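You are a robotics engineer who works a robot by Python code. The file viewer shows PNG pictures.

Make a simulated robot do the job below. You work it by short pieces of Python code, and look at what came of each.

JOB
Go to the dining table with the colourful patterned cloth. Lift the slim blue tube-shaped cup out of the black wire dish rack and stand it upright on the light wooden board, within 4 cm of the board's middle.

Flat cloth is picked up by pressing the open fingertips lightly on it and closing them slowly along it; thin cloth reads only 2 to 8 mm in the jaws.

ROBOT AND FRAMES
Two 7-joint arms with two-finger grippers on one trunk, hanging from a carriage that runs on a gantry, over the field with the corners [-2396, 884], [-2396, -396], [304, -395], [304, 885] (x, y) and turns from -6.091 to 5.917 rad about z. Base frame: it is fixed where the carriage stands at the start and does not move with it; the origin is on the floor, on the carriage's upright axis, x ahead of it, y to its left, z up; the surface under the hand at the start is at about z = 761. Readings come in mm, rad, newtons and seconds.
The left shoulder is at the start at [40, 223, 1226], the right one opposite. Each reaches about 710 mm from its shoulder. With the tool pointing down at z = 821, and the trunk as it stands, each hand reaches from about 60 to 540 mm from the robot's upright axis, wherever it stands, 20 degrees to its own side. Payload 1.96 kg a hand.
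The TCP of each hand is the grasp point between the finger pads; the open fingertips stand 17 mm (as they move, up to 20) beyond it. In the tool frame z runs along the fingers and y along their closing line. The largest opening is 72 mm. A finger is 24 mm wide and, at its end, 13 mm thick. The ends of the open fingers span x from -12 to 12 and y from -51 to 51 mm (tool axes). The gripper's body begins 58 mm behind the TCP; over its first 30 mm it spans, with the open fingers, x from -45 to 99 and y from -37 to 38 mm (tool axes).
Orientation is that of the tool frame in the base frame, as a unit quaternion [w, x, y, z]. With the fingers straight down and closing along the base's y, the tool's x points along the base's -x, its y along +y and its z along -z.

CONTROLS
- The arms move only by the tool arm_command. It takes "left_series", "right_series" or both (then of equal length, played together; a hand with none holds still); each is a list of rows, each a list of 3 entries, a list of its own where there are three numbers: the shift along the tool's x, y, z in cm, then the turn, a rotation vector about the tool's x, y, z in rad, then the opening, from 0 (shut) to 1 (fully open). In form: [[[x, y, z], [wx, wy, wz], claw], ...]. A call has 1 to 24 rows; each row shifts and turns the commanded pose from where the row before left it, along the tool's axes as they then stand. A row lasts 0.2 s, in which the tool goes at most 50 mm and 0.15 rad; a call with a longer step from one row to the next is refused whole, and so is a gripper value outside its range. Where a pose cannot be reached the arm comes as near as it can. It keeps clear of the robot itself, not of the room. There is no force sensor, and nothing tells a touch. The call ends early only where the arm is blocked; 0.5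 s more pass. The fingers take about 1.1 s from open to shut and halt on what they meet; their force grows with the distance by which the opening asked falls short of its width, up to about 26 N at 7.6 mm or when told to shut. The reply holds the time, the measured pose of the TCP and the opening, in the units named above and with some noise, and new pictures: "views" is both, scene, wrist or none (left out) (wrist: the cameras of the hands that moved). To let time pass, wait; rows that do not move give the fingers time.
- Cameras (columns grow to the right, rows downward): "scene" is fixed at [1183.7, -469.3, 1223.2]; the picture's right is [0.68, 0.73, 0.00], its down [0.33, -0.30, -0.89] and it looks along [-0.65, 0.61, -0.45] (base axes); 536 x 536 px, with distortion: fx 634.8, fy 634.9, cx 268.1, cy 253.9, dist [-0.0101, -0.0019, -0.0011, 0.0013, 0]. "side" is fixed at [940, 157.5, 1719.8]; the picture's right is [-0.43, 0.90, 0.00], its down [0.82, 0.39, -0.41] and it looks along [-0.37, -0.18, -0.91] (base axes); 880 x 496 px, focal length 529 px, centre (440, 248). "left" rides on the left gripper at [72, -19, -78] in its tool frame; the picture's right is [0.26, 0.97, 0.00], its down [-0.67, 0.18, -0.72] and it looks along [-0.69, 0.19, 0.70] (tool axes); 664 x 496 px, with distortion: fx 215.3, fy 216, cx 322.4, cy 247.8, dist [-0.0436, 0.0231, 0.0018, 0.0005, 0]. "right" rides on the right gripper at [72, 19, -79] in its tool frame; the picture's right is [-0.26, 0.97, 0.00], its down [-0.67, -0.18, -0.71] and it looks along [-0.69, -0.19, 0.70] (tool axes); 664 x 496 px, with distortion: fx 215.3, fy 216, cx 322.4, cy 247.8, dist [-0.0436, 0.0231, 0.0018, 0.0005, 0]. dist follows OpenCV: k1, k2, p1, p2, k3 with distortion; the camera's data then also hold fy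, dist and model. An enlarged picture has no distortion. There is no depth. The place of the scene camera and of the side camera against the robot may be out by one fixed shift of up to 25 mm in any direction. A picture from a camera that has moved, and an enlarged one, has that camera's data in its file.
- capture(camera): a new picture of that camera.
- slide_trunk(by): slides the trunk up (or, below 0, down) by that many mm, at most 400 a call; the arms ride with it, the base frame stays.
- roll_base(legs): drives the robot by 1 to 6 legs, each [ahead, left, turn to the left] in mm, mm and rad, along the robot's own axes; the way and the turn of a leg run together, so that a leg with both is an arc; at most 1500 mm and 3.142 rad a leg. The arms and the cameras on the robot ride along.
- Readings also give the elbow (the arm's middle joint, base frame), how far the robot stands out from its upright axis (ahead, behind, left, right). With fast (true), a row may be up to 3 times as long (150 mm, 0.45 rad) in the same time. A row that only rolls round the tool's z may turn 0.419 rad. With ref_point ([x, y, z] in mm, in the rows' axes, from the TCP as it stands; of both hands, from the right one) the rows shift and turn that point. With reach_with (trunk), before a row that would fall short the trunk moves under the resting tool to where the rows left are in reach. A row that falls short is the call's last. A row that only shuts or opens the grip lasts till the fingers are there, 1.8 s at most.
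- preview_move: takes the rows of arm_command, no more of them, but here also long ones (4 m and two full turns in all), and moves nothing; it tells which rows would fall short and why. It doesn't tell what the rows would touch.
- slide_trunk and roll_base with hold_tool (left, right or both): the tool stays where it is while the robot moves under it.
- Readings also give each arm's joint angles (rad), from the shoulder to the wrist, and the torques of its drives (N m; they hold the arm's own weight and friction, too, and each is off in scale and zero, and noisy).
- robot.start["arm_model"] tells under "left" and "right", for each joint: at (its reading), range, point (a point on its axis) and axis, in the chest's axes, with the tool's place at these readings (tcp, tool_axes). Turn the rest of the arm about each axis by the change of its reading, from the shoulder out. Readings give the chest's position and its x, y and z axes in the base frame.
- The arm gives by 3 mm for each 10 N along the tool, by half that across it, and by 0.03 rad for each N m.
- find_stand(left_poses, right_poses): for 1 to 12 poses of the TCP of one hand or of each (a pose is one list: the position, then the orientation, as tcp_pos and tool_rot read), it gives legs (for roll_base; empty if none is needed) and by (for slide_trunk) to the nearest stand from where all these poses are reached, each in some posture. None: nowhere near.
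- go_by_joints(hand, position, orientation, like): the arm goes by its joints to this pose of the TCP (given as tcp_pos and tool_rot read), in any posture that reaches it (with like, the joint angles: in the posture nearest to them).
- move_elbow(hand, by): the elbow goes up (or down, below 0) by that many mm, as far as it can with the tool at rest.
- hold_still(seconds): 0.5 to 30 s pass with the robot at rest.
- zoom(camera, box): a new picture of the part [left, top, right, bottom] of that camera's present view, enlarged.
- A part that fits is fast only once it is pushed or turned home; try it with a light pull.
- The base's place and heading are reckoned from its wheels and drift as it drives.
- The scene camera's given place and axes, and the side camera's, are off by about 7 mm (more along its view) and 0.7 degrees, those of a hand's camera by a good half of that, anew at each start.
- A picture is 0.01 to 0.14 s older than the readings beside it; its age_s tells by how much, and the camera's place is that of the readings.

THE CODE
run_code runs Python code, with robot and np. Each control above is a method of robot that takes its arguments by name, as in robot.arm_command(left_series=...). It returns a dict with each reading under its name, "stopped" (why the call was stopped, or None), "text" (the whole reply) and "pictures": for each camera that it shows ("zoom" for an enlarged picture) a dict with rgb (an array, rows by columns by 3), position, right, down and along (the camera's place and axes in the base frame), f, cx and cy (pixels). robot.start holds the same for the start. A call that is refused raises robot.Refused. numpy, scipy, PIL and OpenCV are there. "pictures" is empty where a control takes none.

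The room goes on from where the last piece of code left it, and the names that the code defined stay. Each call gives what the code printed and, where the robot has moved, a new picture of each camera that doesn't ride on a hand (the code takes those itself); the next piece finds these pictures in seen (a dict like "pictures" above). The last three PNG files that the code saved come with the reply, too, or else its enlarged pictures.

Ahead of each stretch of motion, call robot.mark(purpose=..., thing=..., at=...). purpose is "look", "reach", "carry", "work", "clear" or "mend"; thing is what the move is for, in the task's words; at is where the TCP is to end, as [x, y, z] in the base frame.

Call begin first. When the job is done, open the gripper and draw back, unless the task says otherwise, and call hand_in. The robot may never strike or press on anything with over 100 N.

Request:
begin()

```text
The code runs in /workdir/runs/start0.
time: 0.0
left_tcp_pos: [366.3, 217.1, 1015.8]
left_tool_rot: [0.0, 0.001, 1.0, 0.0]
left_gripper_width: 71.9
left_joint angles: [2.501, 0.052, 0.073, 2.026, 0.096, -0.476, -0.016]
left_joint torques: [11.38, -0.96, 0.8, -2.74, -0.14, -0.04, 0.08]
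left_elbow: [219.2, 234.5, 1418.4]
right_tcp_pos: [358.7, -80.5, 1090.0]
right_tool_rot: [0.0, 0.0, 1.0, 0.0]
right_gripper_width: 72.0
right_joint angles: [2.33, 0.211, 1.002, 1.85, 0.998, -0.609, 0.03]
right_joint torques: [10.39, 1.84, 4.35, -3.46, -0.04, 0.03, 0.09]
right_elbow: [237.8, -253.0, 1391.4]
trunk travel left (down, up): [-629.0, 211.0]
robot x, y, heading: [1.0, -0.9, -0.001]
stands out: [412.0, 94.0, 281.0, 315.0]
chest position: [-0.2, 0.1, 1225.8]
chest axes: [[1.0, 0.0, 0.0], [0.0, 1.0, 0.0], [0.0, 0.0, 1.0]]
at 0 s; pictures: scene, side
```

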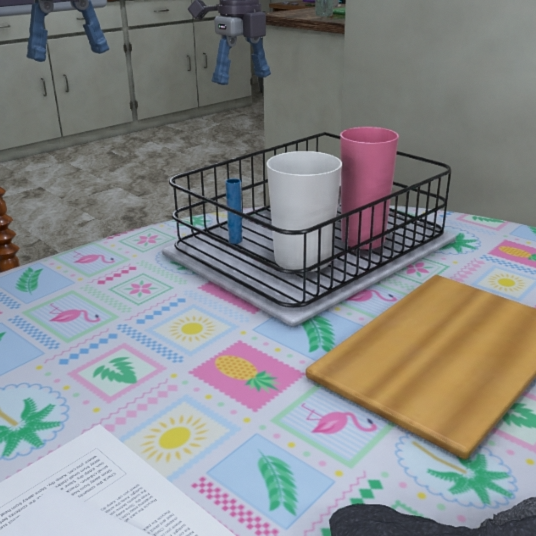

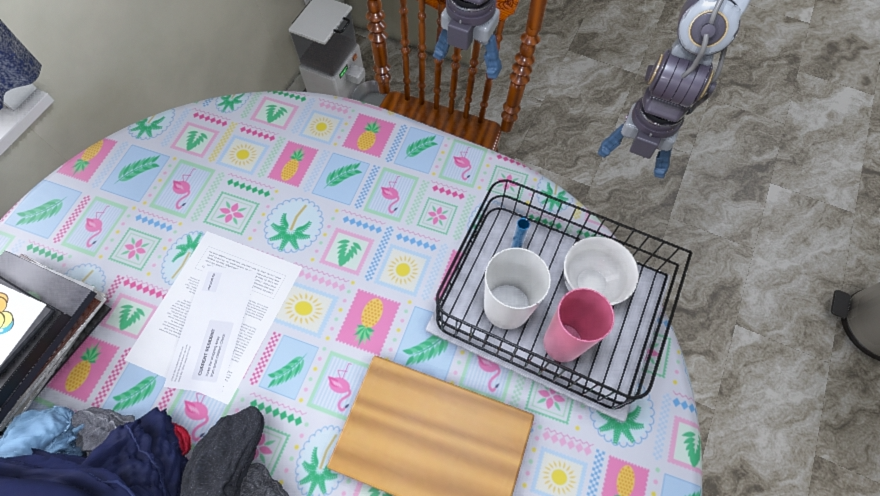

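```python
import numpy as np, json
from PIL import Image
print(robot.start.keys())
for k,v in robot.start.items():
    if k not in ('pictures','text'): print(k, v)
for c,p in robot.start['pictures'].items():
    print(c,{k:v for k,v in p.items() if k!='rgb'})
z1=robot.zoom(camera='scene',box=[190,150,300,260])
z2=robot.zoom(camera='side',box=[470,180,590,300])
for z in (z1,z2):
    print({k:v for k,v in z['pictures']['zoom'].items() if k!='rgb'}, z['pictures']['zoom']['rgb'].shape)
```

```text
dict_keys(['stopped', 'text', 'time', 'left_tcp_pos', 'left_tool_rot', 'left_gripper_width', 'left_joint angles', 'left_joint torques', 'left_elbow', 'right_tcp_pos', 'right_tool_rot', 'right_gripper_width', 'right_joint angles', 'right_joint torques', 'right_elbow', 'trunk travel left (down, up)', 'robot x, y, heading', 'stands out', 'chest position', 'chest axes', 'pictures', 'arm_model'])
stopped None
time 0.0
left_tcp_pos [366.3, 217.1, 1015.8]
left_tool_rot [0.0, 0.001, 1.0, 0.0]
left_gripper_width 71.9
left_joint angles [2.501, 0.052, 0.073, 2.026, 0.096, -0.476, -0.016]
left_joint torques [11.38, -0.96, 0.8, -2.74, -0.14, -0.04, 0.08]
left_elbow [219.2, 234.5, 1418.4]
right_tcp_pos [358.7, -80.5, 1090.0]
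right_tool_rot [0.0, 0.0, 1.0, 0.0]
right_gripper_width 72.0
right_joint angles [2.33, 0.211, 1.002, 1.85, 0.998, -0.609, 0.03]
right_joint torques [10.39, 1.84, 4.35, -3.46, -0.04, 0.03, 0.09]
right_elbow [237.8, -253.0, 1391.4]
trunk travel left (down, up) [-629.0, 211.0]
robot x, y, heading [1.0, -0.9, -0.001]
stands out [412.0, 94.0, 281.0, 315.0]
chest position [-0.2, 0.1, 1225.8]
chest axes [[1.0, 0.0, 0.0], [0.0, 1.0, 0.0], [0.0, 0.0, 1.0]]
arm_model {'left': {'at': [2.50193, 0.05236, 0.07313, 2.02703, 0.09634, -0.47613, -0.01658], 'range': [[-1.15192, 2.96706], [-0.40143, 2.56563], [-2.56563, 2.56563], [0.03491, 2.51327], [-1.46608, 1.46608], [-2.00713, 2.00713], [-3.00197, 3.00197]], 'point': [[40.0, 157.9, 0.0], [40.0, 222.7, 0.0], [86.6, 226.8, 62.7], [217.6, 234.3, 192.4], [335.6, 216.6, 24.6], [367.4, 217.1, -37.1], [367.4, 217.1, -92.1]], 'axis': [[0.0, -1.0, 0.0], [-0.8023, 0.0, 0.5969], [-0.5961, -0.0523, -0.8012], [0.0275, 0.996, -0.0855], [0.8887, 0.0147, 0.4582], [0.0166, -0.9999, 0.0], [0.0, 0.0, 1.0]], 'slides': [False, False, False, False, False, False, False], 'tcp': [367.4, 217.1, -210.1], 'tool_axes': [[-1.0, 0.0, 0.0], [0.0, 1.0, 0.0], [0.0, 0.0, -1.0]]}, 'right': {'at': [2.33054, 0.21118, 1.00217, 1.8497, 0.99885, -0.60982, 0.03037], 'range': [[-1.15192, 2.96706], [-0.40143, 2.56563], [-2.56563, 2.56563], [0.03491, 2.51327], [-1.46608, 1.46608], [-2.00713, 2.00713], [-3.00197, 3.00197]], 'point': [[40.0, -157.9, 0.0], [40.0, -222.7, 0.0], [95.4, -239.1, 52.7], [238.6, -254.4, 168.1], [319.3, -80.4, 93.5], [359.1, -79.2, 36.6], [359.2, -79.2, -18.4]], 'axis': [[0.0, -1.0, 0.0], [0.6888, 0.0, -0.725], [0.7089, -0.2096, 0.6735], [-0.4986, 0.5265, 0.6886], [-0.8188, -0.0254, -0.5735], [0.0307, -0.9995, 0.0004], [0.001, -0.0004, -1.0]], 'slides': [False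, False, False, False, False, False, False], 'tcp': [359.3, -79.2, -136.4], 'tool_axes': [[-1.0, -0.0003, -0.001], [-0.0003, 1.0, -0.0004], [0.001, -0.0004, -1.0]]}}
scene {'position': array([1183.7, -469.3, 1223.2]), 'right': array([0.6814, 0.732 , 0.    ]), 'down': array([ 0.3275, -0.3049, -0.8943]), 'along': array([-0.6546,  0.6093, -0.4475]), 'f': 634.8, 'cx': 268.1, 'cy': 253.9, 'fy': 634.9, 'dist': array([-0.0101, -0.0019, -0.0011,  0.0013,  0.    ]), 'model': 'radial', 'age_s': 0.035}
right {'position': array([ 286.5,  -60. , 1168.2]), 'right': array([ 2.615e-01,  9.653e-01, -2.000e-04]), 'down': array([ 0.6744, -0.1825,  0.7154]), 'along': array([ 0.6905, -0.1871, -0.6987]), 'f': 215.3, 'cx': 322.4, 'cy': 247.8, 'fy': 216.0, 'dist': array([-0.0436,  0.0231,  0.0018,  0.0005,  0.    ]), 'model': 'radial', 'age_s': 0.028}
left {'position': array([ 296.5,  197.9, 1093.8]), 'right': array([-0.2621,  0.9651, -0.0016]), 'down': array([0.6743, 0.1844, 0.7151]), 'along': array([ 0.6904,  0.1863, -0.699 ]), 'f': 215.3, 'cx': 322.4, 'cy': 247.8, 'fy': 216.0, 'dist': array([-0.0436,  0.0231,  0.0018,  0.0005,  0.    ]), 'model': 'radial', 'age_s': 0.037}
side {'position': array([ 940. ,  157.5, 1719.8]), 'right': array([-0.4289,  0.9034,  0.    ]), 'down': array([ 0.8219,  0.3902, -0.415 ]), 'along': array([-0.3749, -0.178 , -0.9098]), 'f': 528.9, 'cx': 440.0, 'cy': 248.0, 'age_s': 0.037}
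{'position': array([1183.7, -469.3, 1223.2]), 'right': array([0.6814, 0.732 , 0.    ]), 'down': array([ 0.3275, -0.3049, -0.8943]), 'along': array([-0.6546,  0.6093, -0.4475]), 'f': 3091.3, 'cx': 380.6, 'cy': 506.0, 'age_s': 0.035} (536, 536, 3)
{'position': array([ 940. ,  157.5, 1719.8]), 'right': array([-0.4289,  0.9034,  0.    ]), 'down': array([ 0.8219,  0.3902, -0.415 ]), 'along': array([-0.3749, -0.178 , -0.9098]), 'f': 2186.2, 'cx': 68.0, 'cy': 281.1, 'age_s': 0.037} (496, 880, 3)
at 0 s; pictures: 002_zoom.png, 003_zoom.png
```

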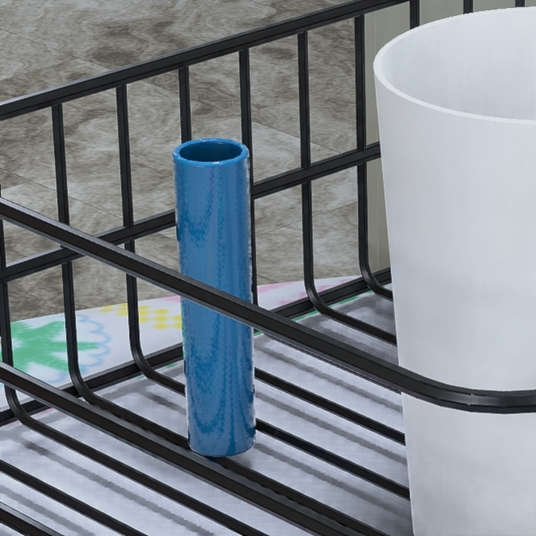

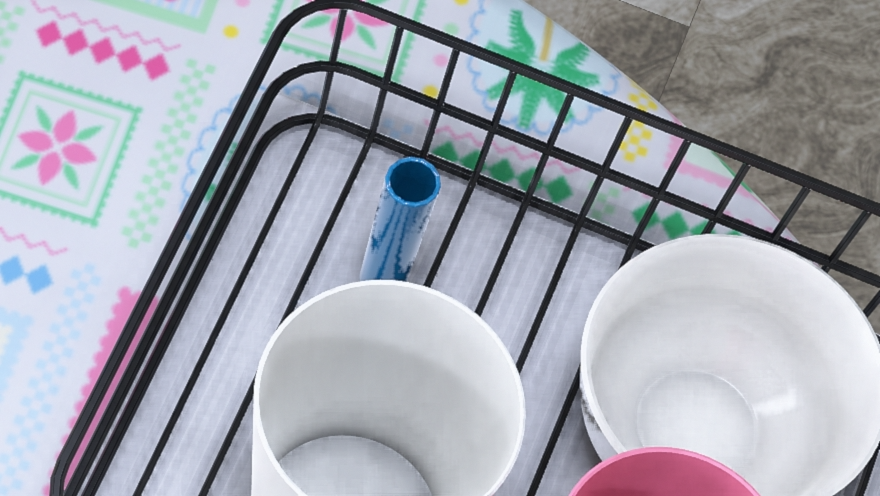

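```python
S0=robot.start['pictures']
Z1=z1['pictures']['zoom'];Z2=z2['pictures']['zoom']
for c in ('left','right'):
    Image.fromarray(S0[c]['rgb']).resize((1328,992),Image.LANCZOS).save(f'{c}0.png')
```

```text
at 0 s; pictures: left0.png, right0.png
```

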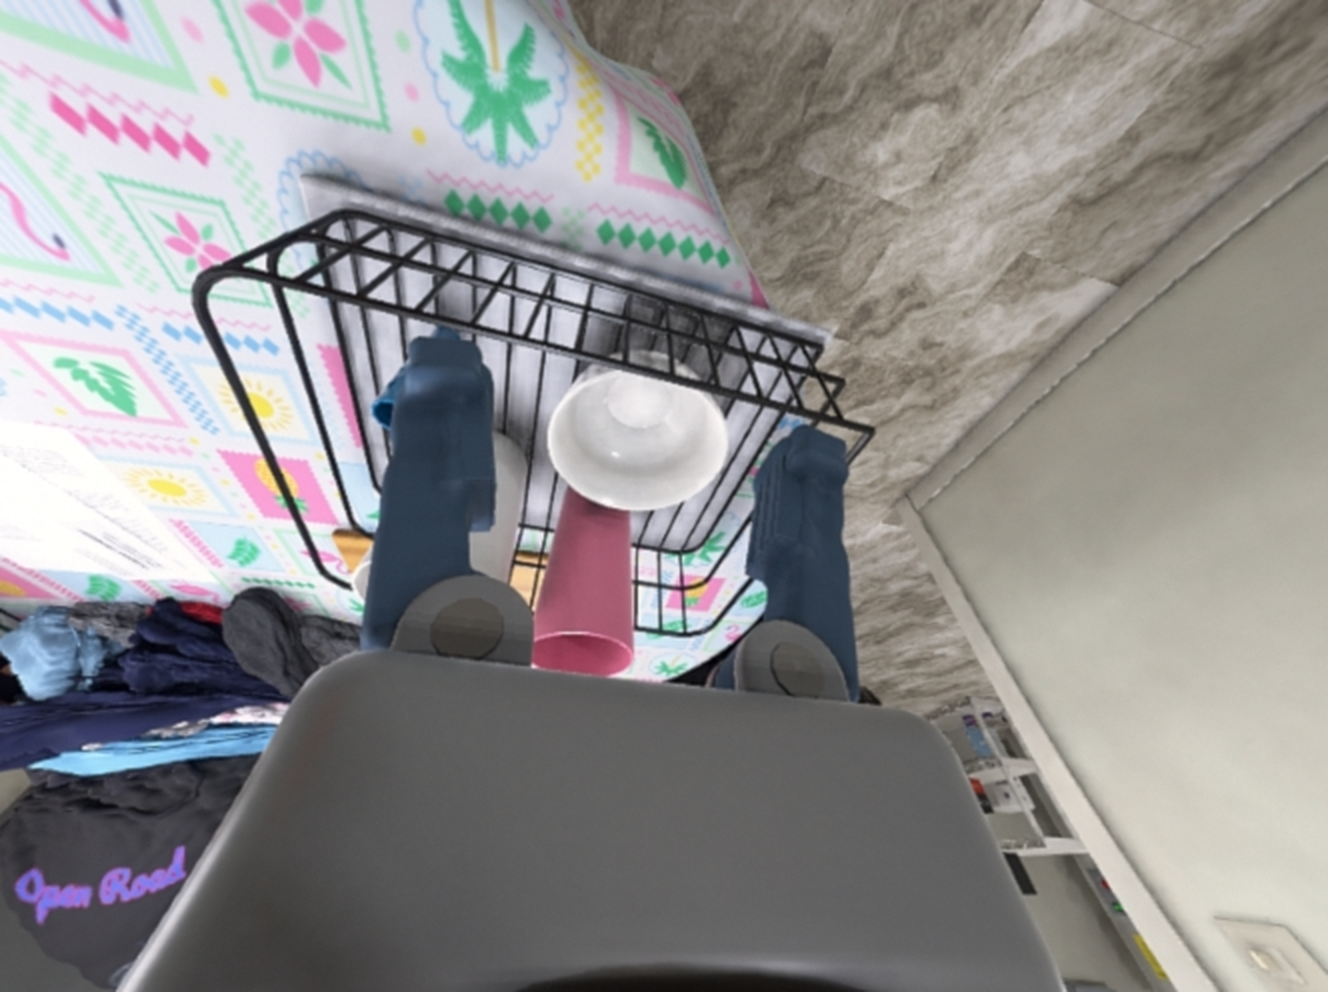

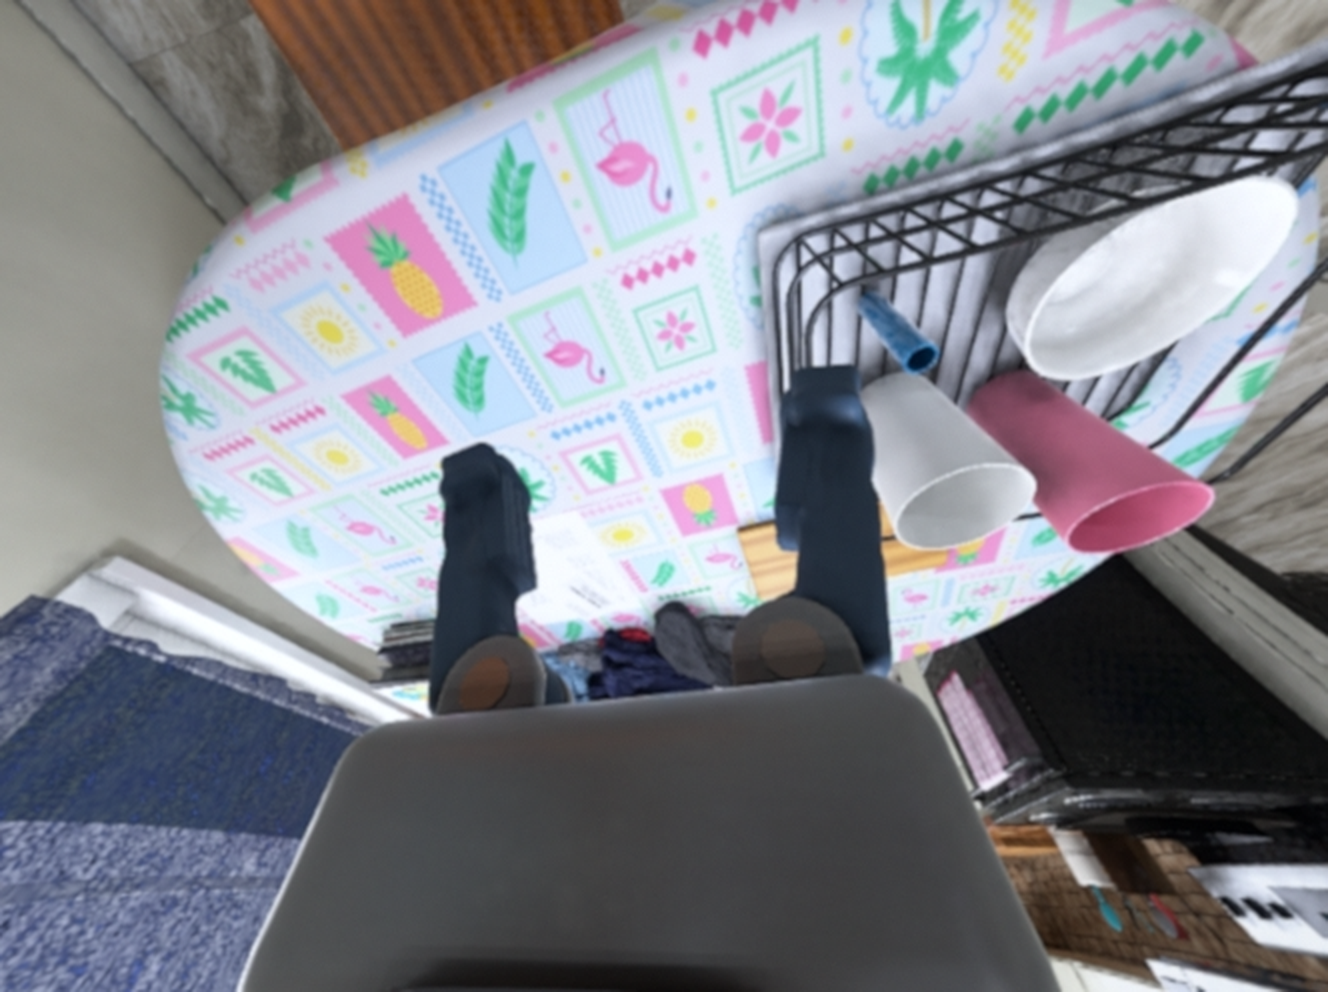

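```python
import cv2
def ray(p,u,v):
    f=p['f'];fy=p.get('fy',f)
    if 'dist' in p and p['dist'] is not None:
        K=np.array([[f,0,p['cx']],[0,fy,p['cy']],[0,0,1.]])
        x,y=cv2.undistortPointsIter(np.array([[[u,v]]],float),K,np.array(p['dist'],float),None,None,(3,100,1e-9))[0,0]
    else: x,y=(u-p['cx'])/f,(v-p['cy'])/fy
    d=x*np.array(p['right'])+y*np.array(p['down'])+np.array(p['along'])
    return np.array(p['position'],float),d/np.linalg.norm(d)
def proj(p,P):
    P=np.atleast_2d(np.array(P,float))-p['position']
    c=np.stack([P@p['right'],P@p['down'],P@p['along']],1)
    f=p['f'];fy=p.get('fy',f)
    K=np.array([[f,0,p['cx']],[0,fy,p['cy']],[0,0,1.]])
    d=np.array(p['dist'],float) if 'dist' in p else np.zeros(5)
    return cv2.projectPoints(c,np.zeros(3),np.zeros(3),K,d)[0][:,0]
def tri(*obs):
    A=np.zeros((3,3));b=np.zeros(3);R=[]
    for p,u,v in obs:
        o,d=ray(p,u,v);M=np.eye(3)-np.outer(d,d);A+=M;b+=M@o;R.append((o,M))
    X=np.linalg.solve(A,b)
    return X.round(1),[round(float(np.linalg.norm(M@(X-o))),1) for o,M in R]
def onz(p,u,v,z):
    o,d=ray(p,u,v);return (o+d*(z-o[2])/d[2]).round(1)
sc,sd,L0,R0=S0['scene'],S0['side'],S0['left'],S0['right']
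print('tube top',tri((Z1,211.5,151),(Z2,413,181)))
print('tube top3',tri((Z1,211.5,151),(Z2,413,181),(R0,460.2,178.2)))
print('tube top LR',tri((L0,194,205),(R0,460.2,178.2)))
print('white top',tri((sc,304,163),(sd,517.5,277)), tri((sc,304,163),(R0,482.5,252.5)))
print('pink top',tri((sc,369.5,134),(sd,586,315)),tri((L0,291,326),(R0,570.5,258)))
for n,(a,b) in {'board c1':((306,372),(376,356)),'board c2':((466,451),(328,466)),'board c3':((436,276),(533,412))}.items():
    print(n,tri((sc,*a),(sd,*b)))
print('mat corner',tri((sc,292,323),(sd,427,329)))
print('flower', tri((sc,141,288),(sd,438,214)), tri((L0,98,121),(R0,337,164)))
print('sun', tri((sc,189,328),(sd,403,269)), tri((L0,130,203),(R0,345.5,219.5)))
print('flower2', tri((sc,146,240),(sd,509,173)), tri((L0,147,16),(R0,385,62)))
```

```text
tube top (array([492.6, 106.4, 894.5]), [2.8, 2.8])
tube top3 (array([486.7, 103.5, 885.7]), [9.2, 5.1, 10.9])
tube top LR (array([475.9,  90. , 886.3]), [2.9, 2.9])
white top (array([610.6, 135.4, 944.7]), [3.4, 3.4]) (array([602.3, 132.3, 937.2]), [8.7, 8.7])
pink top (array([631.6, 249.8, 967.2]), [4.4, 4.4]) (array([610. , 234.4, 955.3]), [2.6, 2.6])
board c1 (array([790.6, -40.3, 782.5]), [3.7, 3.7])
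board c2 (array([983.7, -23.5, 788.9]), [3.7, 3.7])
board c3 (array([764.6, 248.6, 789.5]), [0.4, 0.4])
mat corner (array([707.2,  20.2, 782.1]), [3.5, 3.5])
flower (array([482.7, -64.3, 773.5]), [0.7, 0.7]) (array([465.8, -80.7, 764.3]), [3.8, 3.8])
sun (array([617.8, -75.7, 774. ]), [4.0, 4.0]) (array([607. , -90.7, 761.2]), [2.3, 2.3])
flower2 (array([335.1,  32.9, 770.4]), [6.2, 6.2]) (array([337.1,  18.7, 766.7]), [1.7, 1.7])
at 0 s; pictures: none, as the robot has not moved
```

```python
Z3=robot.zoom(camera='side',box=[300,336,584,496])['pictures']['zoom']
Z4=robot.zoom(camera='scene',box=[280,250,536,506])['pictures']['zoom']
Z5=robot.zoom(camera='side',box=[330,160,790,420])['pictures']['zoom']
```

```text
at 0 s; pictures: 004_zoom.png, 005_zoom.png, 006_zoom.png
```

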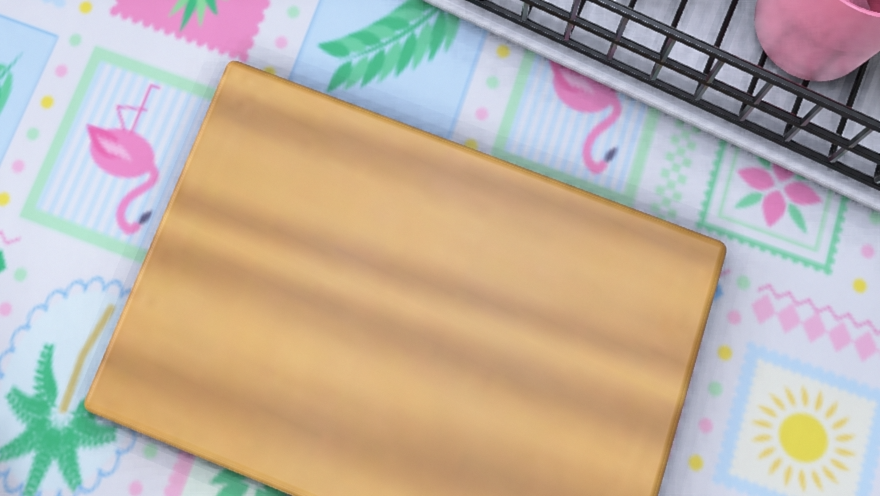

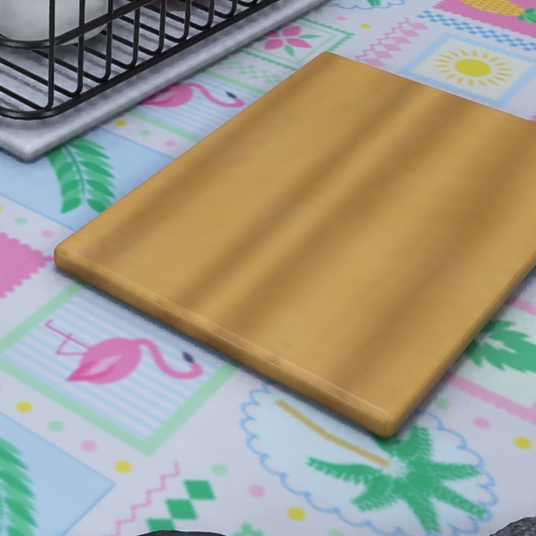

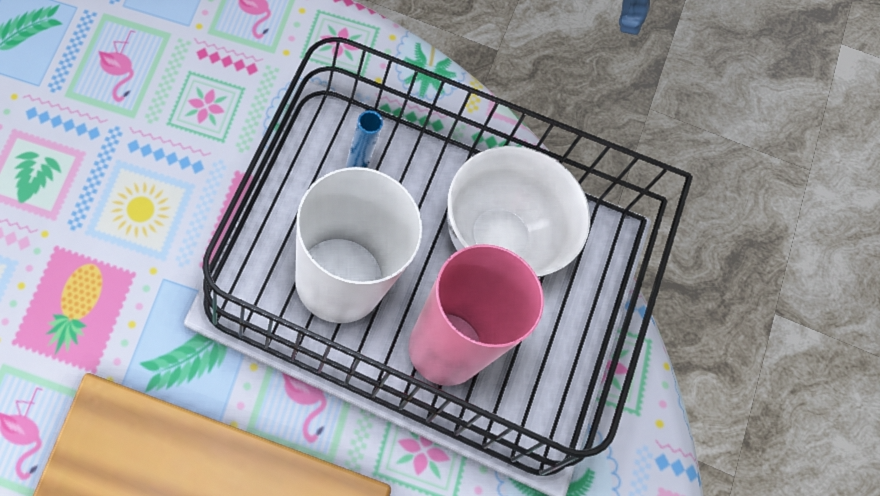

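```python
def ortho(p,z,x0=250,x1=1100,y0=-450,y1=450,s=1.0):
    xs=np.arange(x0,x1,s);ys=np.arange(y0,y1,s)
    Y,X=np.meshgrid(ys,xs)
    P=np.stack([X.ravel(),Y.ravel(),np.full(X.size,z)],1)
    Q=P-p['position']
    c=np.stack([Q@p['right'],Q@p['down'],Q@p['along']],1)
    x=c[:,0]/c[:,2];y=c[:,1]/c[:,2]
    bad=(c[:,2]<=0)|(x*x+y*y>4)
    if 'dist' in p:
        k1,k2,p1,p2,k3=p['dist'];r2=x*x+y*y;g=1+k1*r2+k2*r2**2+k3*r2**3
        x,y=x*g+2*p1*x*y+p2*(r2+2*x*x),y*g+p1*(r2+2*y*y)+2*p2*x*y
    u=p['f']*x+p['cx'];v=p.get('fy',p['f'])*y+p['cy']
    u[bad]=-10;v[bad]=-10
    return cv2.remap(p['rgb'],u.reshape(X.shape).astype('f4'),v.reshape(X.shape).astype('f4'),cv2.INTER_CUBIC)
O={n:ortho(p,761) for n,p in dict(sc=sc,sd=sd,L=L0,R=R0).items()}
Image.fromarray(np.vstack([np.hstack([O['sc'],O['sd']]),np.hstack([O['L'],O['R']])])).save('ortho.png')
```

```text
at 0 s; pictures: ortho.png
```

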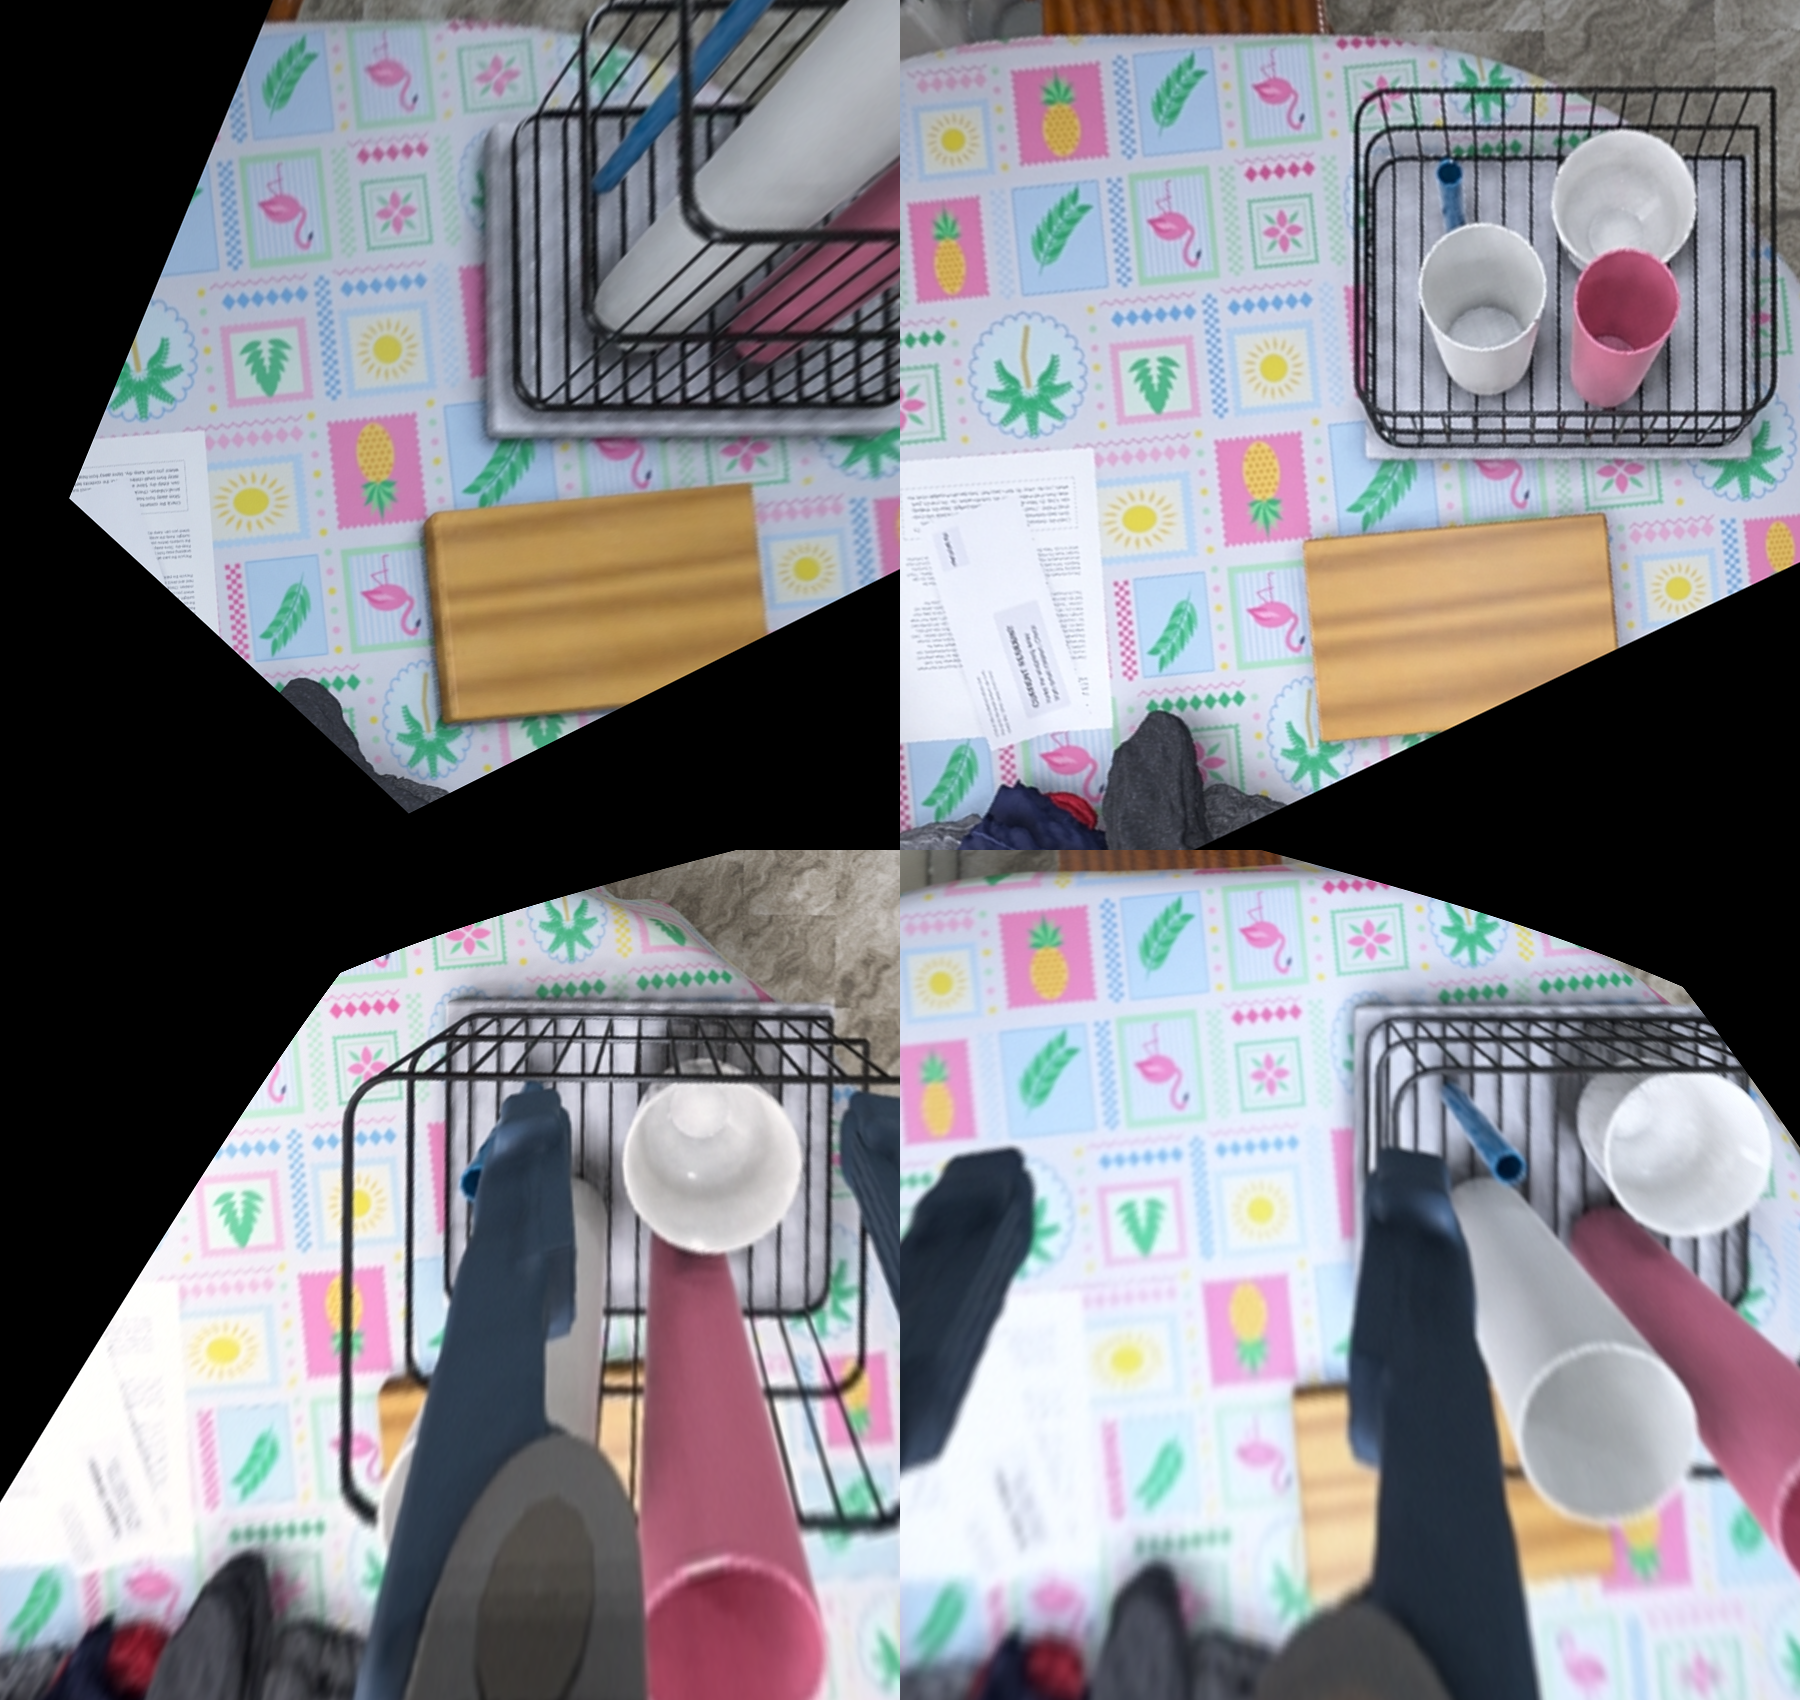

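```python
feat=[(279,92),(379,92),(483,103),(161,118),(52,140),(157,227),(276,228),(383,231),(254,318),(371,300),(256,381),(373,368),(128,385),(238,517),(362,480),(362,512),(275,631),(378,612),(778,588),(380,170),(296,700),(469,490),(717,470),(46,250),(584,90),(473,45)]
def g(im):
    return cv2.GaussianBlur(im,(0,0),1.5).astype('f4')
obs=[] # (cam, idx, u,v)
CAM=dict(sc=sc,sd=sd,L=L0,R=R0)
for i,(c,r) in enumerate(feat):
    h=30
    T=g(O['sd'])[r-h:r+h+1,c-h:c+h+1]
    row=[]
    for n in CAM:
        if n=='sd': cc,rr,s=c,r,1
        else:
            W=40;I=np.pad(g(O[n]),((80,80),(80,80),(0,0)))
            sub=I[r+80-h-W:r+80+h+W+1,c+80-h-W:c+80+h+W+1]
            m=cv2.matchTemplate(sub,T,cv2.TM_CCOEFF_NORMED)
            _,s,_,(a,b)=cv2.minMaxLoc(m)
            if not(0<a<2*W and 0<b<2*W): continue
            da=0.5*(m[b,a-1]-m[b,a+1])/(m[b,a-1]-2*m[b,a]+m[b,a+1]);db=0.5*(m[b-1,a]-m[b+1,a])/(m[b-1,a]-2*m[b,a]+m[b+1,a])
            cc,rr=c+a-W+da,r+b-W+db
        if s>0.72:
            P=[250+rr,-450+cc,761];u,v=proj(CAM[n],P)[0]
            obs.append((n,i,u,v));row.append(f'{n}:{cc-c:.1f},{rr-r:.1f}({s:.2f})')
    print(i,(c,r),row)
F1=robot.zoom(camera='scene',box=[180,0,290,110])['pictures']['zoom']
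F2=robot.zoom(camera='scene',box=[10,0,120,110])['pictures']['zoom']
F3=robot.zoom(camera='side',box=[400,0,720,190])['pictures']['zoom']
```

```text
0 (279, 92) ['sc:11.1,-16.7(0.99)', 'sd:0.0,0.0(1.00)', 'R:-12.7,-6.1(0.99)']
1 (379, 92) ['sc:12.6,-18.2(0.98)', 'sd:0.0,0.0(1.00)', 'R:-12.9,-6.3(0.99)']
2 (483, 103) ['sd:0.0,0.0(1.00)']
3 (161, 118) ['sd:0.0,0.0(1.00)', 'R:-12.4,-6.6(1.00)']
4 (52, 140) ['sd:0.0,0.0(1.00)', 'R:-12.4,-7.0(0.99)']
5 (157, 227) ['sd:0.0,0.0(1.00)', 'R:-12.4,-7.3(0.99)']
6 (276, 228) ['sc:11.5,-17.5(0.99)', 'sd:0.0,0.0(1.00)', 'R:-12.6,-7.0(0.98)']
7 (383, 231) ['sc:13.3,-18.8(0.98)', 'sd:0.0,0.0(1.00)', 'R:-13.0,-6.8(0.98)']
8 (254, 318) ['sc:11.3,-17.6(0.99)', 'sd:0.0,0.0(1.00)', 'R:-26.8,-6.0(0.97)']
9 (371, 300) ['sc:13.4,-18.7(0.98)', 'sd:0.0,0.0(1.00)', 'R:-13.1,-7.2(0.97)']
10 (256, 381) ['sc:11.5,-17.7(0.99)', 'sd:0.0,0.0(1.00)', 'L:-15.5,-16.1(0.99)', 'R:-12.7,-7.7(0.98)']
11 (373, 368) ['sc:13.8,-18.7(0.99)', 'sd:0.0,0.0(1.00)', 'R:-13.2,-7.7(0.98)']
12 (128, 385) ['sd:0.0,0.0(1.00)']
13 (238, 517) ['sc:11.6,-17.2(0.99)', 'sd:0.0,0.0(1.00)', 'L:-16.4,-18.4(0.97)', 'R:-12.6,-8.8(0.93)']
14 (362, 480) ['sc:14.1,-18.2(1.00)', 'sd:0.0,0.0(1.00)', 'R:-13.2,-8.7(0.98)']
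15 (362, 512) ['sc:14.3,-18.0(1.00)', 'sd:0.0,0.0(1.00)', 'R:-13.3,-9.2(0.97)']
16 (275, 631) ['sc:12.9,-16.9(1.00)', 'sd:0.0,0.0(1.00)', 'L:-17.6,-19.7(0.97)', 'R:-13.0,-9.7(0.95)']
17 (378, 612) ['sc:15.0,-17.1(0.96)', 'sd:0.0,0.0(1.00)', 'R:-13.8,-10.1(0.89)']
18 (778, 588) ['sc:34.6,-8.2(0.86)', 'sd:0.0,0.0(1.00)']
19 (380, 170) ['sc:13.1,-18.7(0.99)', 'sd:0.0,0.0(1.00)', 'L:-14.5,-12.9(0.96)', 'R:-12.9,-6.6(0.98)']
20 (296, 700) ['sc:28.8,-18.6(0.82)', 'sd:0.0,0.0(1.00)', 'L:-18.5,-20.9(0.93)', 'R:-13.5,-10.6(0.93)']
21 (469, 490) ['sc:17.0,-18.6(0.99)', 'sd:0.0,0.0(1.00)', 'L:-20.9,-14.7(0.72)']
22 (717, 470) ['sc:-27.9,-37.6(0.74)', 'sd:0.0,0.0(1.00)']
23 (46, 250) ['sd:0.0,0.0(1.00)', 'R:-12.1,-7.3(0.99)']
24 (584, 90) ['sd:0.0,0.0(1.00)']
25 (473, 45) ['sc:-2.0,-14.7(0.93)', 'sd:0.0,0.0(1.00)', 'R:0.8,-8.1(0.92)']
at 0 s; pictures: 007_zoom.png, 008_zoom.png, 009_zoom.png
```

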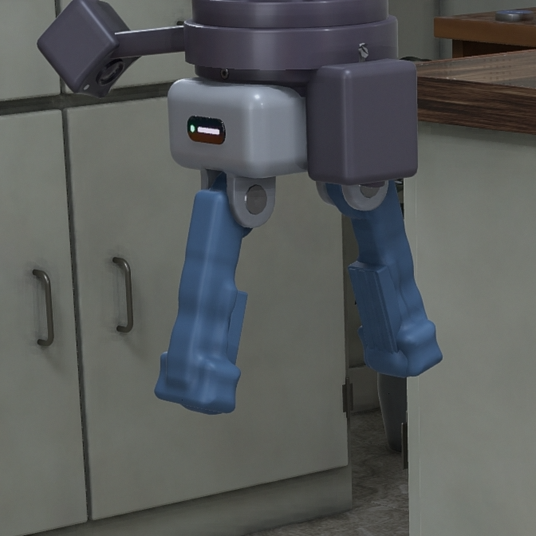

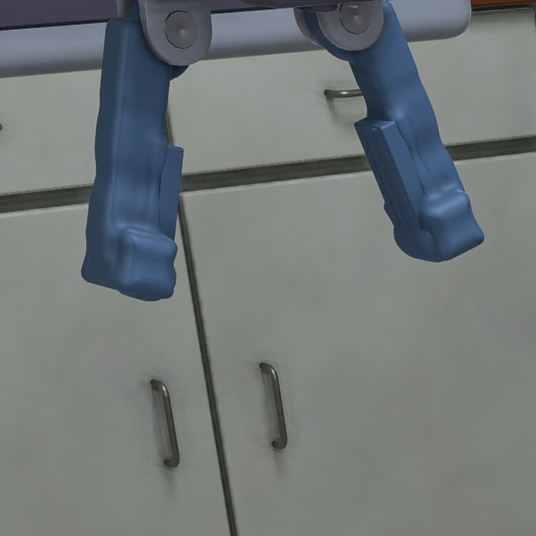

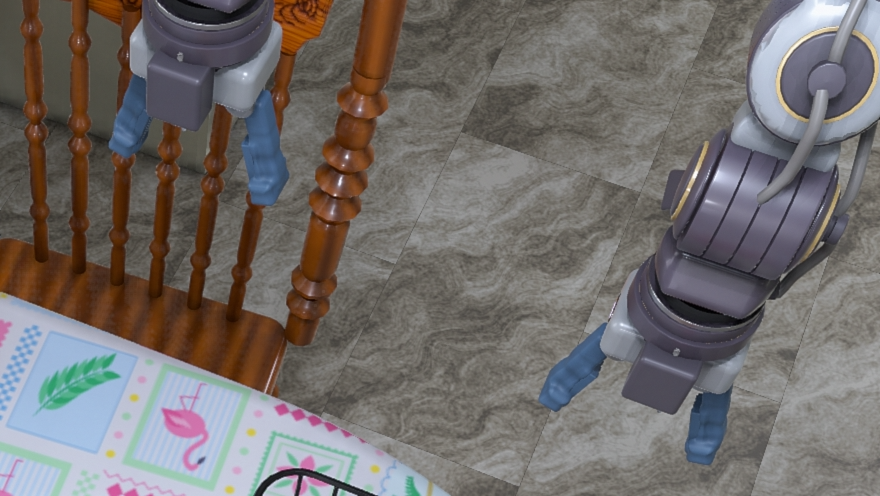

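```python
from scipy.optimize import least_squares
from scipy.spatial.transform import Rotation as Rot
good=[0,1,3,4,5,6,7,9,10,11,13,14,15,16,17,19,23]
ob=[o for o in obs if o[1] in good]
def adj(p,t,w):
    q=dict(p);Rm=Rot.from_rotvec(w).as_matrix()
    q['position']=p['position']+t
    for k in('right','down','along'): q[k]=Rm@p[k]
    return q
lt=np.array(robot.start['left_tcp_pos']);rt=np.array(robot.start['right_tcp_pos'])
tips=[('sc',F1,lt+[0,-44,-16],(195,403)),('sc',F1,lt+[0,44,-16],(403,367)),('sc',F2,rt+[0,-44,-16],(130,288)),('sc',F2,rt+[0,44,-16],(438,251)),
      ('sd',F3,rt+[0,-44,-16],(124,148)),('sd',F3,rt+[0,44,-16],(266,197)),('sd',F3,lt+[0,-44,-16],(553,401)),('sd',F3,lt+[0,44,-16],(701,456))]
extra=[[('sc',Z1,211.5,151),('sd',Z2,413,181),('R',R0,460.2,178.2)],
       [('sc',Z4,325,51),('sd',Z3,727,241)]]
names=['sc','sd','L','R']
def unpack(x):
    C={n:(x[6*i:6*i+3]+(x[24:27] if i<2 else 0),x[6*i+3:6*i+6]/1000) for i,n in enumerate(names)}
    return C,x[27],x[28:28+2*len(good)].reshape(-1,2),x[28+2*len(good):].reshape(-1,3)
def res(x):
    C,zt,XY,E=unpack(x);A={n:adj(CAM[n],*C[n]) for n in names};r=[]
    for n,i,u,v in ob:
        r+=list((proj(A[n],[*XY[good.index(i)],zt])[0]-[u,v])/0.3)
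    for n,p,P,uv in tips:
        r+=list((proj(adj(p,*C[n]),P)[0]-uv)/(p['f']/1000*2))
    for e,P in zip(extra,E):
        for n,p,u,v in e: r+=list((proj(adj(p,*C[n]),P)[0]-[u,v])/(p['f']/CAM[n]['f']*0.6))
    for i in range(4):
        r+=list(x[6*i:6*i+3]/(5 if i<2 else 2.5))+list(x[6*i+3:6*i+6]/(8 if i<2 else 5))
    r+=list(x[24:27]/13)+[(zt-761)/3]
    return np.array(r)
x0=np.r_[np.zeros(27),761,np.array([[250+feat[i][1]-8,-450+feat[i][0]-13] for i in good]).ravel(),[480,92,885],[760,235,778]]
sol=least_squares(res,x0,loss='soft_l1');C,zt,XY,E=unpack(sol.x)
print(sol.cost,zt,E.round(1));print({n:(C[n][0].round(1),C[n][1].round(4)) for n in names})
r=res(sol.x);print(np.abs(r[:2*len(ob)]).max(), r[2*len(ob):2*len(ob)+26].round(1))
def A(p,n): return adj(p,*C[n])
Sc,Sd=A(sc,'sc'),A(sd,'sd');Ra,La=A(R0,'R'),A(L0,'L')
print('tube top',tri((A(Z1,'sc'),211.5,151),(A(Z2,'sd'),413,181),(Ra,460.2,178.2)))
print('white top',tri((Sc,304,163),(Sd,517.5,277),(Ra,482.5,252.5)))
print('pink top',tri((Sc,369.5,134),(Sd,586,315),(Ra,570.5,258)))
for n,(a,b) in {'c1':((54,249),(231,60)),'c2':((390,417),(84,408)),'c3':((325,51),(727,241))}.items():
    print(n,tri((A(Z4,'sc'),*a),(A(Z3,'sd'),*b)))
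```

```text
15.856474648166738 762.5806272815747 [[478.3  93.7 882.9]
 [751.  237.7 773.7]]
{'sc': (array([ -5.5, -12.3, -11.5]), array([-0.0098,  0.0091, -0.0013])), 'sd': (array([-15.1, -16.6,  -9.4]), array([ 0.0002,  0.0007, -0.0044])), 'L': (array([-0. ,  1.2,  0.6]), array([ 0.0006, -0.0017,  0.0067])), 'R': (array([-3.8,  0.6, -1. ]), array([ 0.0026, -0.001 , -0.003 ]))}
0.5301403458770437 [ 2.6  0.7  0.5  0.3  1.7  0.5 -0.4  0.   1.  -0.6 -2.1 -1.1  2.  -0.2
 -1.  -1.4 -0.3 -0.1  0.   0.4  0.1 -0.  -0.9 -0.2  0.   1.3]
tube top (array([478.3,  93.7, 883. ]), [0.3, 0.4, 0.1])
white top (array([595.7, 124.3, 931.6]), [0.4, 2.1, 2.1])
pink top (array([616.5, 239.5, 952.6]), [0.2, 2.5, 2.4])
c1 (array([777. , -56.9, 773.4]), [0.1, 0.1])
c2 (array([972.4, -39.9, 776.2]), [1.1, 1.1])
c3 (array([750.7, 237.7, 773.7]), [1.0, 1.0])
at 0 s; pictures: none, as the robot has not moved
```

```python
from PIL import ImageDraw
Z1a,Z2a,Z3a,Z4a,Z5a=A(Z1,'sc'),A(Z2,'sd'),A(Z3,'sd'),A(Z4,'sc'),A(Z5,'sd')
top=np.array([478.3,93.7,883.])
for z in (770,773,776,779): print(z,proj(Z1a,[478.3,93.7,z]))
print('dia',np.linalg.norm(onz(Z1a,173.5,151,883)-onz(Z1a,249.5,151,883)),np.linalg.norm(onz(Z2a,386,181,883)-onz(Z2a,440,181,883)))
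def circ(p,pts,z):
    P=np.array([onz(p,u,v,z)[:2] for u,v in pts]);M=np.c_[2*P,np.ones(len(P))];s=np.linalg.lstsq(M,(P**2).sum(1),rcond=None)[0]
    return s[:2].round(1),round(np.sqrt(s[2]+s[:2]@s[:2]),1)
print('white',circ(Z5a,[(298,222),(360,168),(421,228),(358,286)],931))
print('pink',circ(Z5a,[(436,292),(488,245),(543,296),(490,347)],952))
print('bowl ctr',tri((Z5a,518,211),(La,319,219),(Ra,582,138)))
for z in (840,860): print('bowl',z,circ(Z5a,[(448,205),(510,147),(589,215),(545,274)],z),circ(La,[(274,219),(319,185),(364,220),(320,255)],z))
# rack rim
print('rim corner',tri((Z5a,691,177),(La,437,215),(Sc,326,133)))
print('rim corner2',tri((Z5a,320,42),(La,101,139),(Sc,170,180)))
print('rim corner3',tri((Z5a,208,278),(Sc,299,232)))
```

```text
770 [[223.70908218 478.58647417]]
773 [[223.37622794 470.30030662]]
776 [[223.04248348 461.99197782]]
779 [[222.70784523 453.66139875]]
dia 23.617366491630683 22.950599120720145
white (array([597.7, 123.4]), np.float64(51.7))
pink (array([617.5, 237.3]), np.float64(41.7))
bowl ctr (array([482.7, 250.3, 851.3]), [6.0, 5.0, 9.2])
bowl 840 (array([482. , 249.4]), np.float64(65.0)) (array([501.7, 250.5]), np.float64(68.0))
bowl 860 (array([492.2, 246.9]), np.float64(63.5)) (array([485.5, 246.4]), np.float64(62.6))
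rim corner (array([410.2, 374.1, 886.3]), [0.7, 0.1, 0.7])
rim corner2 (array([419.5,  19.8, 886.9]), [1.4, 1.1, 1.4])
rim corner3 (array([681.4,  24.6, 887.7]), [2.6, 2.6])
at 0 s; pictures: none, as the robot has not moved
```

```python
def Rq(q): return Rot.from_quat([q[1],q[2],q[3],q[0]])
def qR(R):
    x,y,z,w=R.as_quat();return [float(w),float(x),float(y),float(z)]
DOWN=Rq([0,0,1,0])
def yaw(a): return Rot.from_rotvec([0,0,a])*DOWN
def mkrows(p0,R0_,Ps,Rs,gs):
    rows=[];p=np.array(p0,float);R=R0_
    for P,Rn,g_ in zip(Ps,Rs,gs):
        rows.append([(R.inv().apply(np.array(P)-p)/10).tolist(),(R.inv()*Rn).as_rotvec().tolist(),float(g_)])
        p=np.array(P,float);R=Rn
    return rows
def ease(n): 
    t=np.arange(1,n+1)/n;return 0.5-0.5*np.cos(np.pi*t)
def bez(pts,s):
    pts=[np.array(p,float) for p in pts]
    while len(pts)>1: pts=[a*(1-s)+b*s for a,b in zip(pts[:-1],pts[1:])]
    return pts[0]
def slerp(Ra_,Rb_,s): return Ra_*Rot.from_rotvec((Ra_.inv()*Rb_).as_rotvec()*s)
def path(p0,R0_,ctrl,R1,g0,g1,n):
    S=ease(n)
    return mkrows(p0,R0_,[bez([p0]+ctrl,s) for s in S],[slerp(R0_,R1,s) for s in S],[g0+(g1-g0)*s for s in S])
p0=np.array(robot.start['left_tcp_pos']);Rl=Rq(robot.start['left_tool_rot'])
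hover=np.array([478.3,93.7,925.])
rows1=path(p0,Rl,[[470,103,1000],hover],DOWN,1.0,0.68,9)
print([round(float(np.linalg.norm(r[0])),1) for r in rows1])
print(robot.preview_move(left_series=rows1+[[[0,0,6.5],[0,0,0],0.68],[[0,0,-18],[0,0,0],0.3]])['text'])
mid=np.array([861.5,99,774.5])
print(robot.find_stand(left_poses=[[861.5,99,851]+qR(yaw(-0.5)),[861.5,99,960]+qR(yaw(-0.5))])['text'])
```

```text
[0.9, 2.5, 3.5, 3.7, 3.3, 2.7, 2.0, 1.3, 0.5]
every row is in reach
legs: [[303.8, 150.0, 0.0], [0.0, 0.0, -1.047]]
by: 0.0
at 0 s; pictures: scene, side
```

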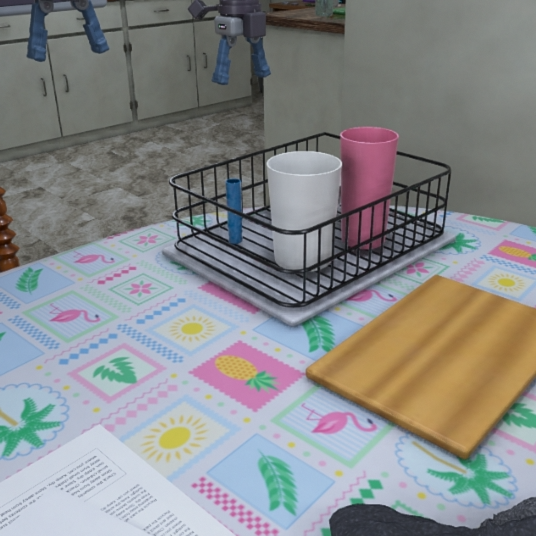

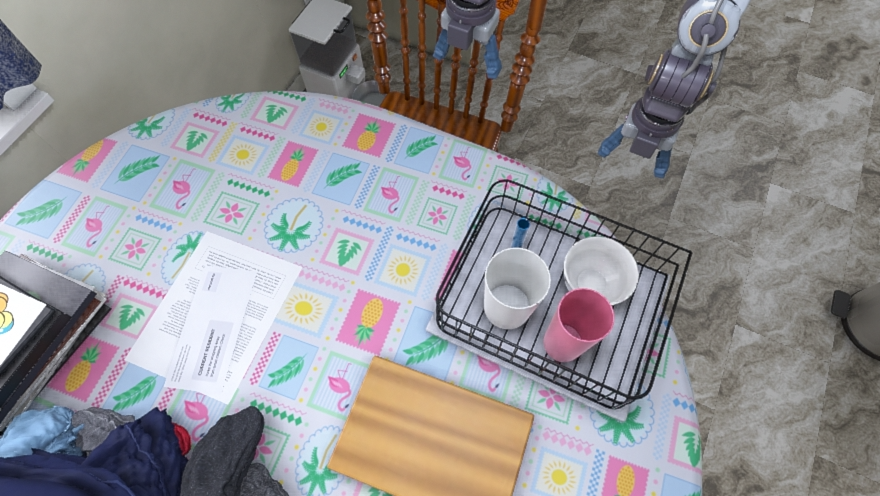

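```python
for r_ in (565,580):
  for a in (0.3,0.4,0.5,0.6,0.7,0.8):
    T=[r_*np.cos(a),r_*np.sin(a),845]
    rr=mkrows(p0,Rl,[[478,94,1030],[T[0],T[1],960],T],[DOWN]*3,[0.3]*3)
    print(r_,a,np.round(T),robot.preview_move(left_series=rr)['text'][:260].replace('\n',' | '))
```

```text
565 0.3 [540. 167. 845.] left hand would fall short: row 3 (row 3: the arm is stretched; short by 19.0 mm and 0.0 rad; the last pose is in reach with the trunk moved by -50.0 mm; with reach_with the robot looks for a place from which the rows are in reach)
565 0.4 [520. 220. 845.] every row is in reach
565 0.5 [496. 271. 845.] every row is in reach
565 0.6 [466. 319. 845.] every row is in reach
565 0.7 [432. 364. 845.] every row is in reach
565 0.8 [394. 405. 845.] every row is in reach
580 0.3 [554. 171. 845.] left hand would fall short: row 3 (row 3: the arm is stretched; short by 59.0 mm and 0.0 rad; the last pose is in reach with the trunk moved by -100.0 mm; with reach_with the robot looks for a place from which the rows are in reach)
580 0.4 [534. 226. 845.] every row is in reach
580 0.5 [509. 278. 845.] every row is in reach
580 0.6 [479. 327. 845.] every row is in reach
580 0.7 [444. 374. 845.] every row is in reach
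580 0.8 [404. 416. 845.] every row is in reach
at 0 s; pictures: scene, side
```

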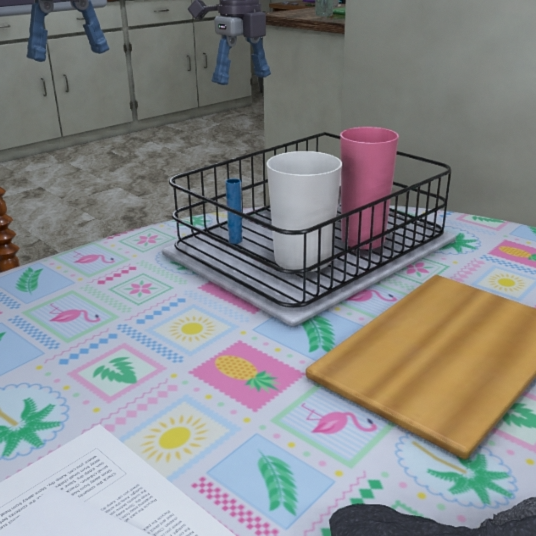

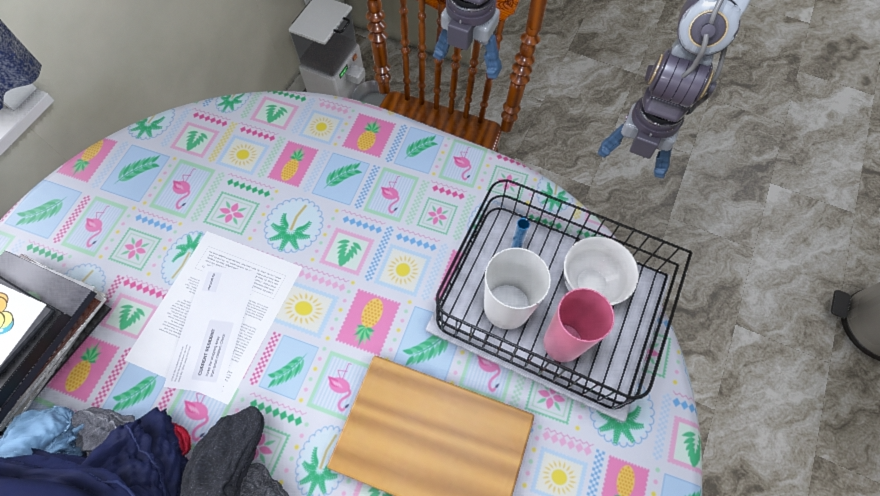

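```python
def show(r):
    for k in ('stopped','time','left_tcp_pos','left_tool_rot','left_gripper_width','left_joint angles','left_joint torques','right_tcp_pos','robot x, y, heading','chest position'): print(k,r.get(k))
robot.mark(purpose='reach',thing='slim blue tube-shaped cup',at=[478.3,93.7,860])
r1=robot.arm_command(left_series=rows1,views='wrist');show(r1)
cmdP,cmdR=hover.copy(),DOWN
H1=r1['pictures']['left']
Hz=robot.zoom(camera='left',box=[222,130,422,330])['pictures']['zoom']
Sz=robot.zoom(camera='scene',box=[160,90,320,250])['pictures']['zoom']
Dz=robot.zoom(camera='side',box=[430,140,630,300])['pictures']['zoom']
```

```text
stopped None
time 2.4
left_tcp_pos [479.4, 93.6, 926.6]
left_tool_rot [-0.001, -0.002, 1.0, 0.0]
left_gripper_width 48.8
left_joint angles [1.902, -0.223, 0.201, 1.161, 0.159, -0.73, 0.173]
left_joint torques [15.24, 1.35, 1.22, -4.18, -0.32, 0.05, 0.03]
right_tcp_pos [358.7, -80.5, 1090.0]
robot x, y, heading [1.0, -0.9, -0.001]
chest position [-0.2, 0.1, 1225.8]
at 2 s; pictures: scene, side, 027_zoom.png, 028_zoom.png, 029_zoom.png
```

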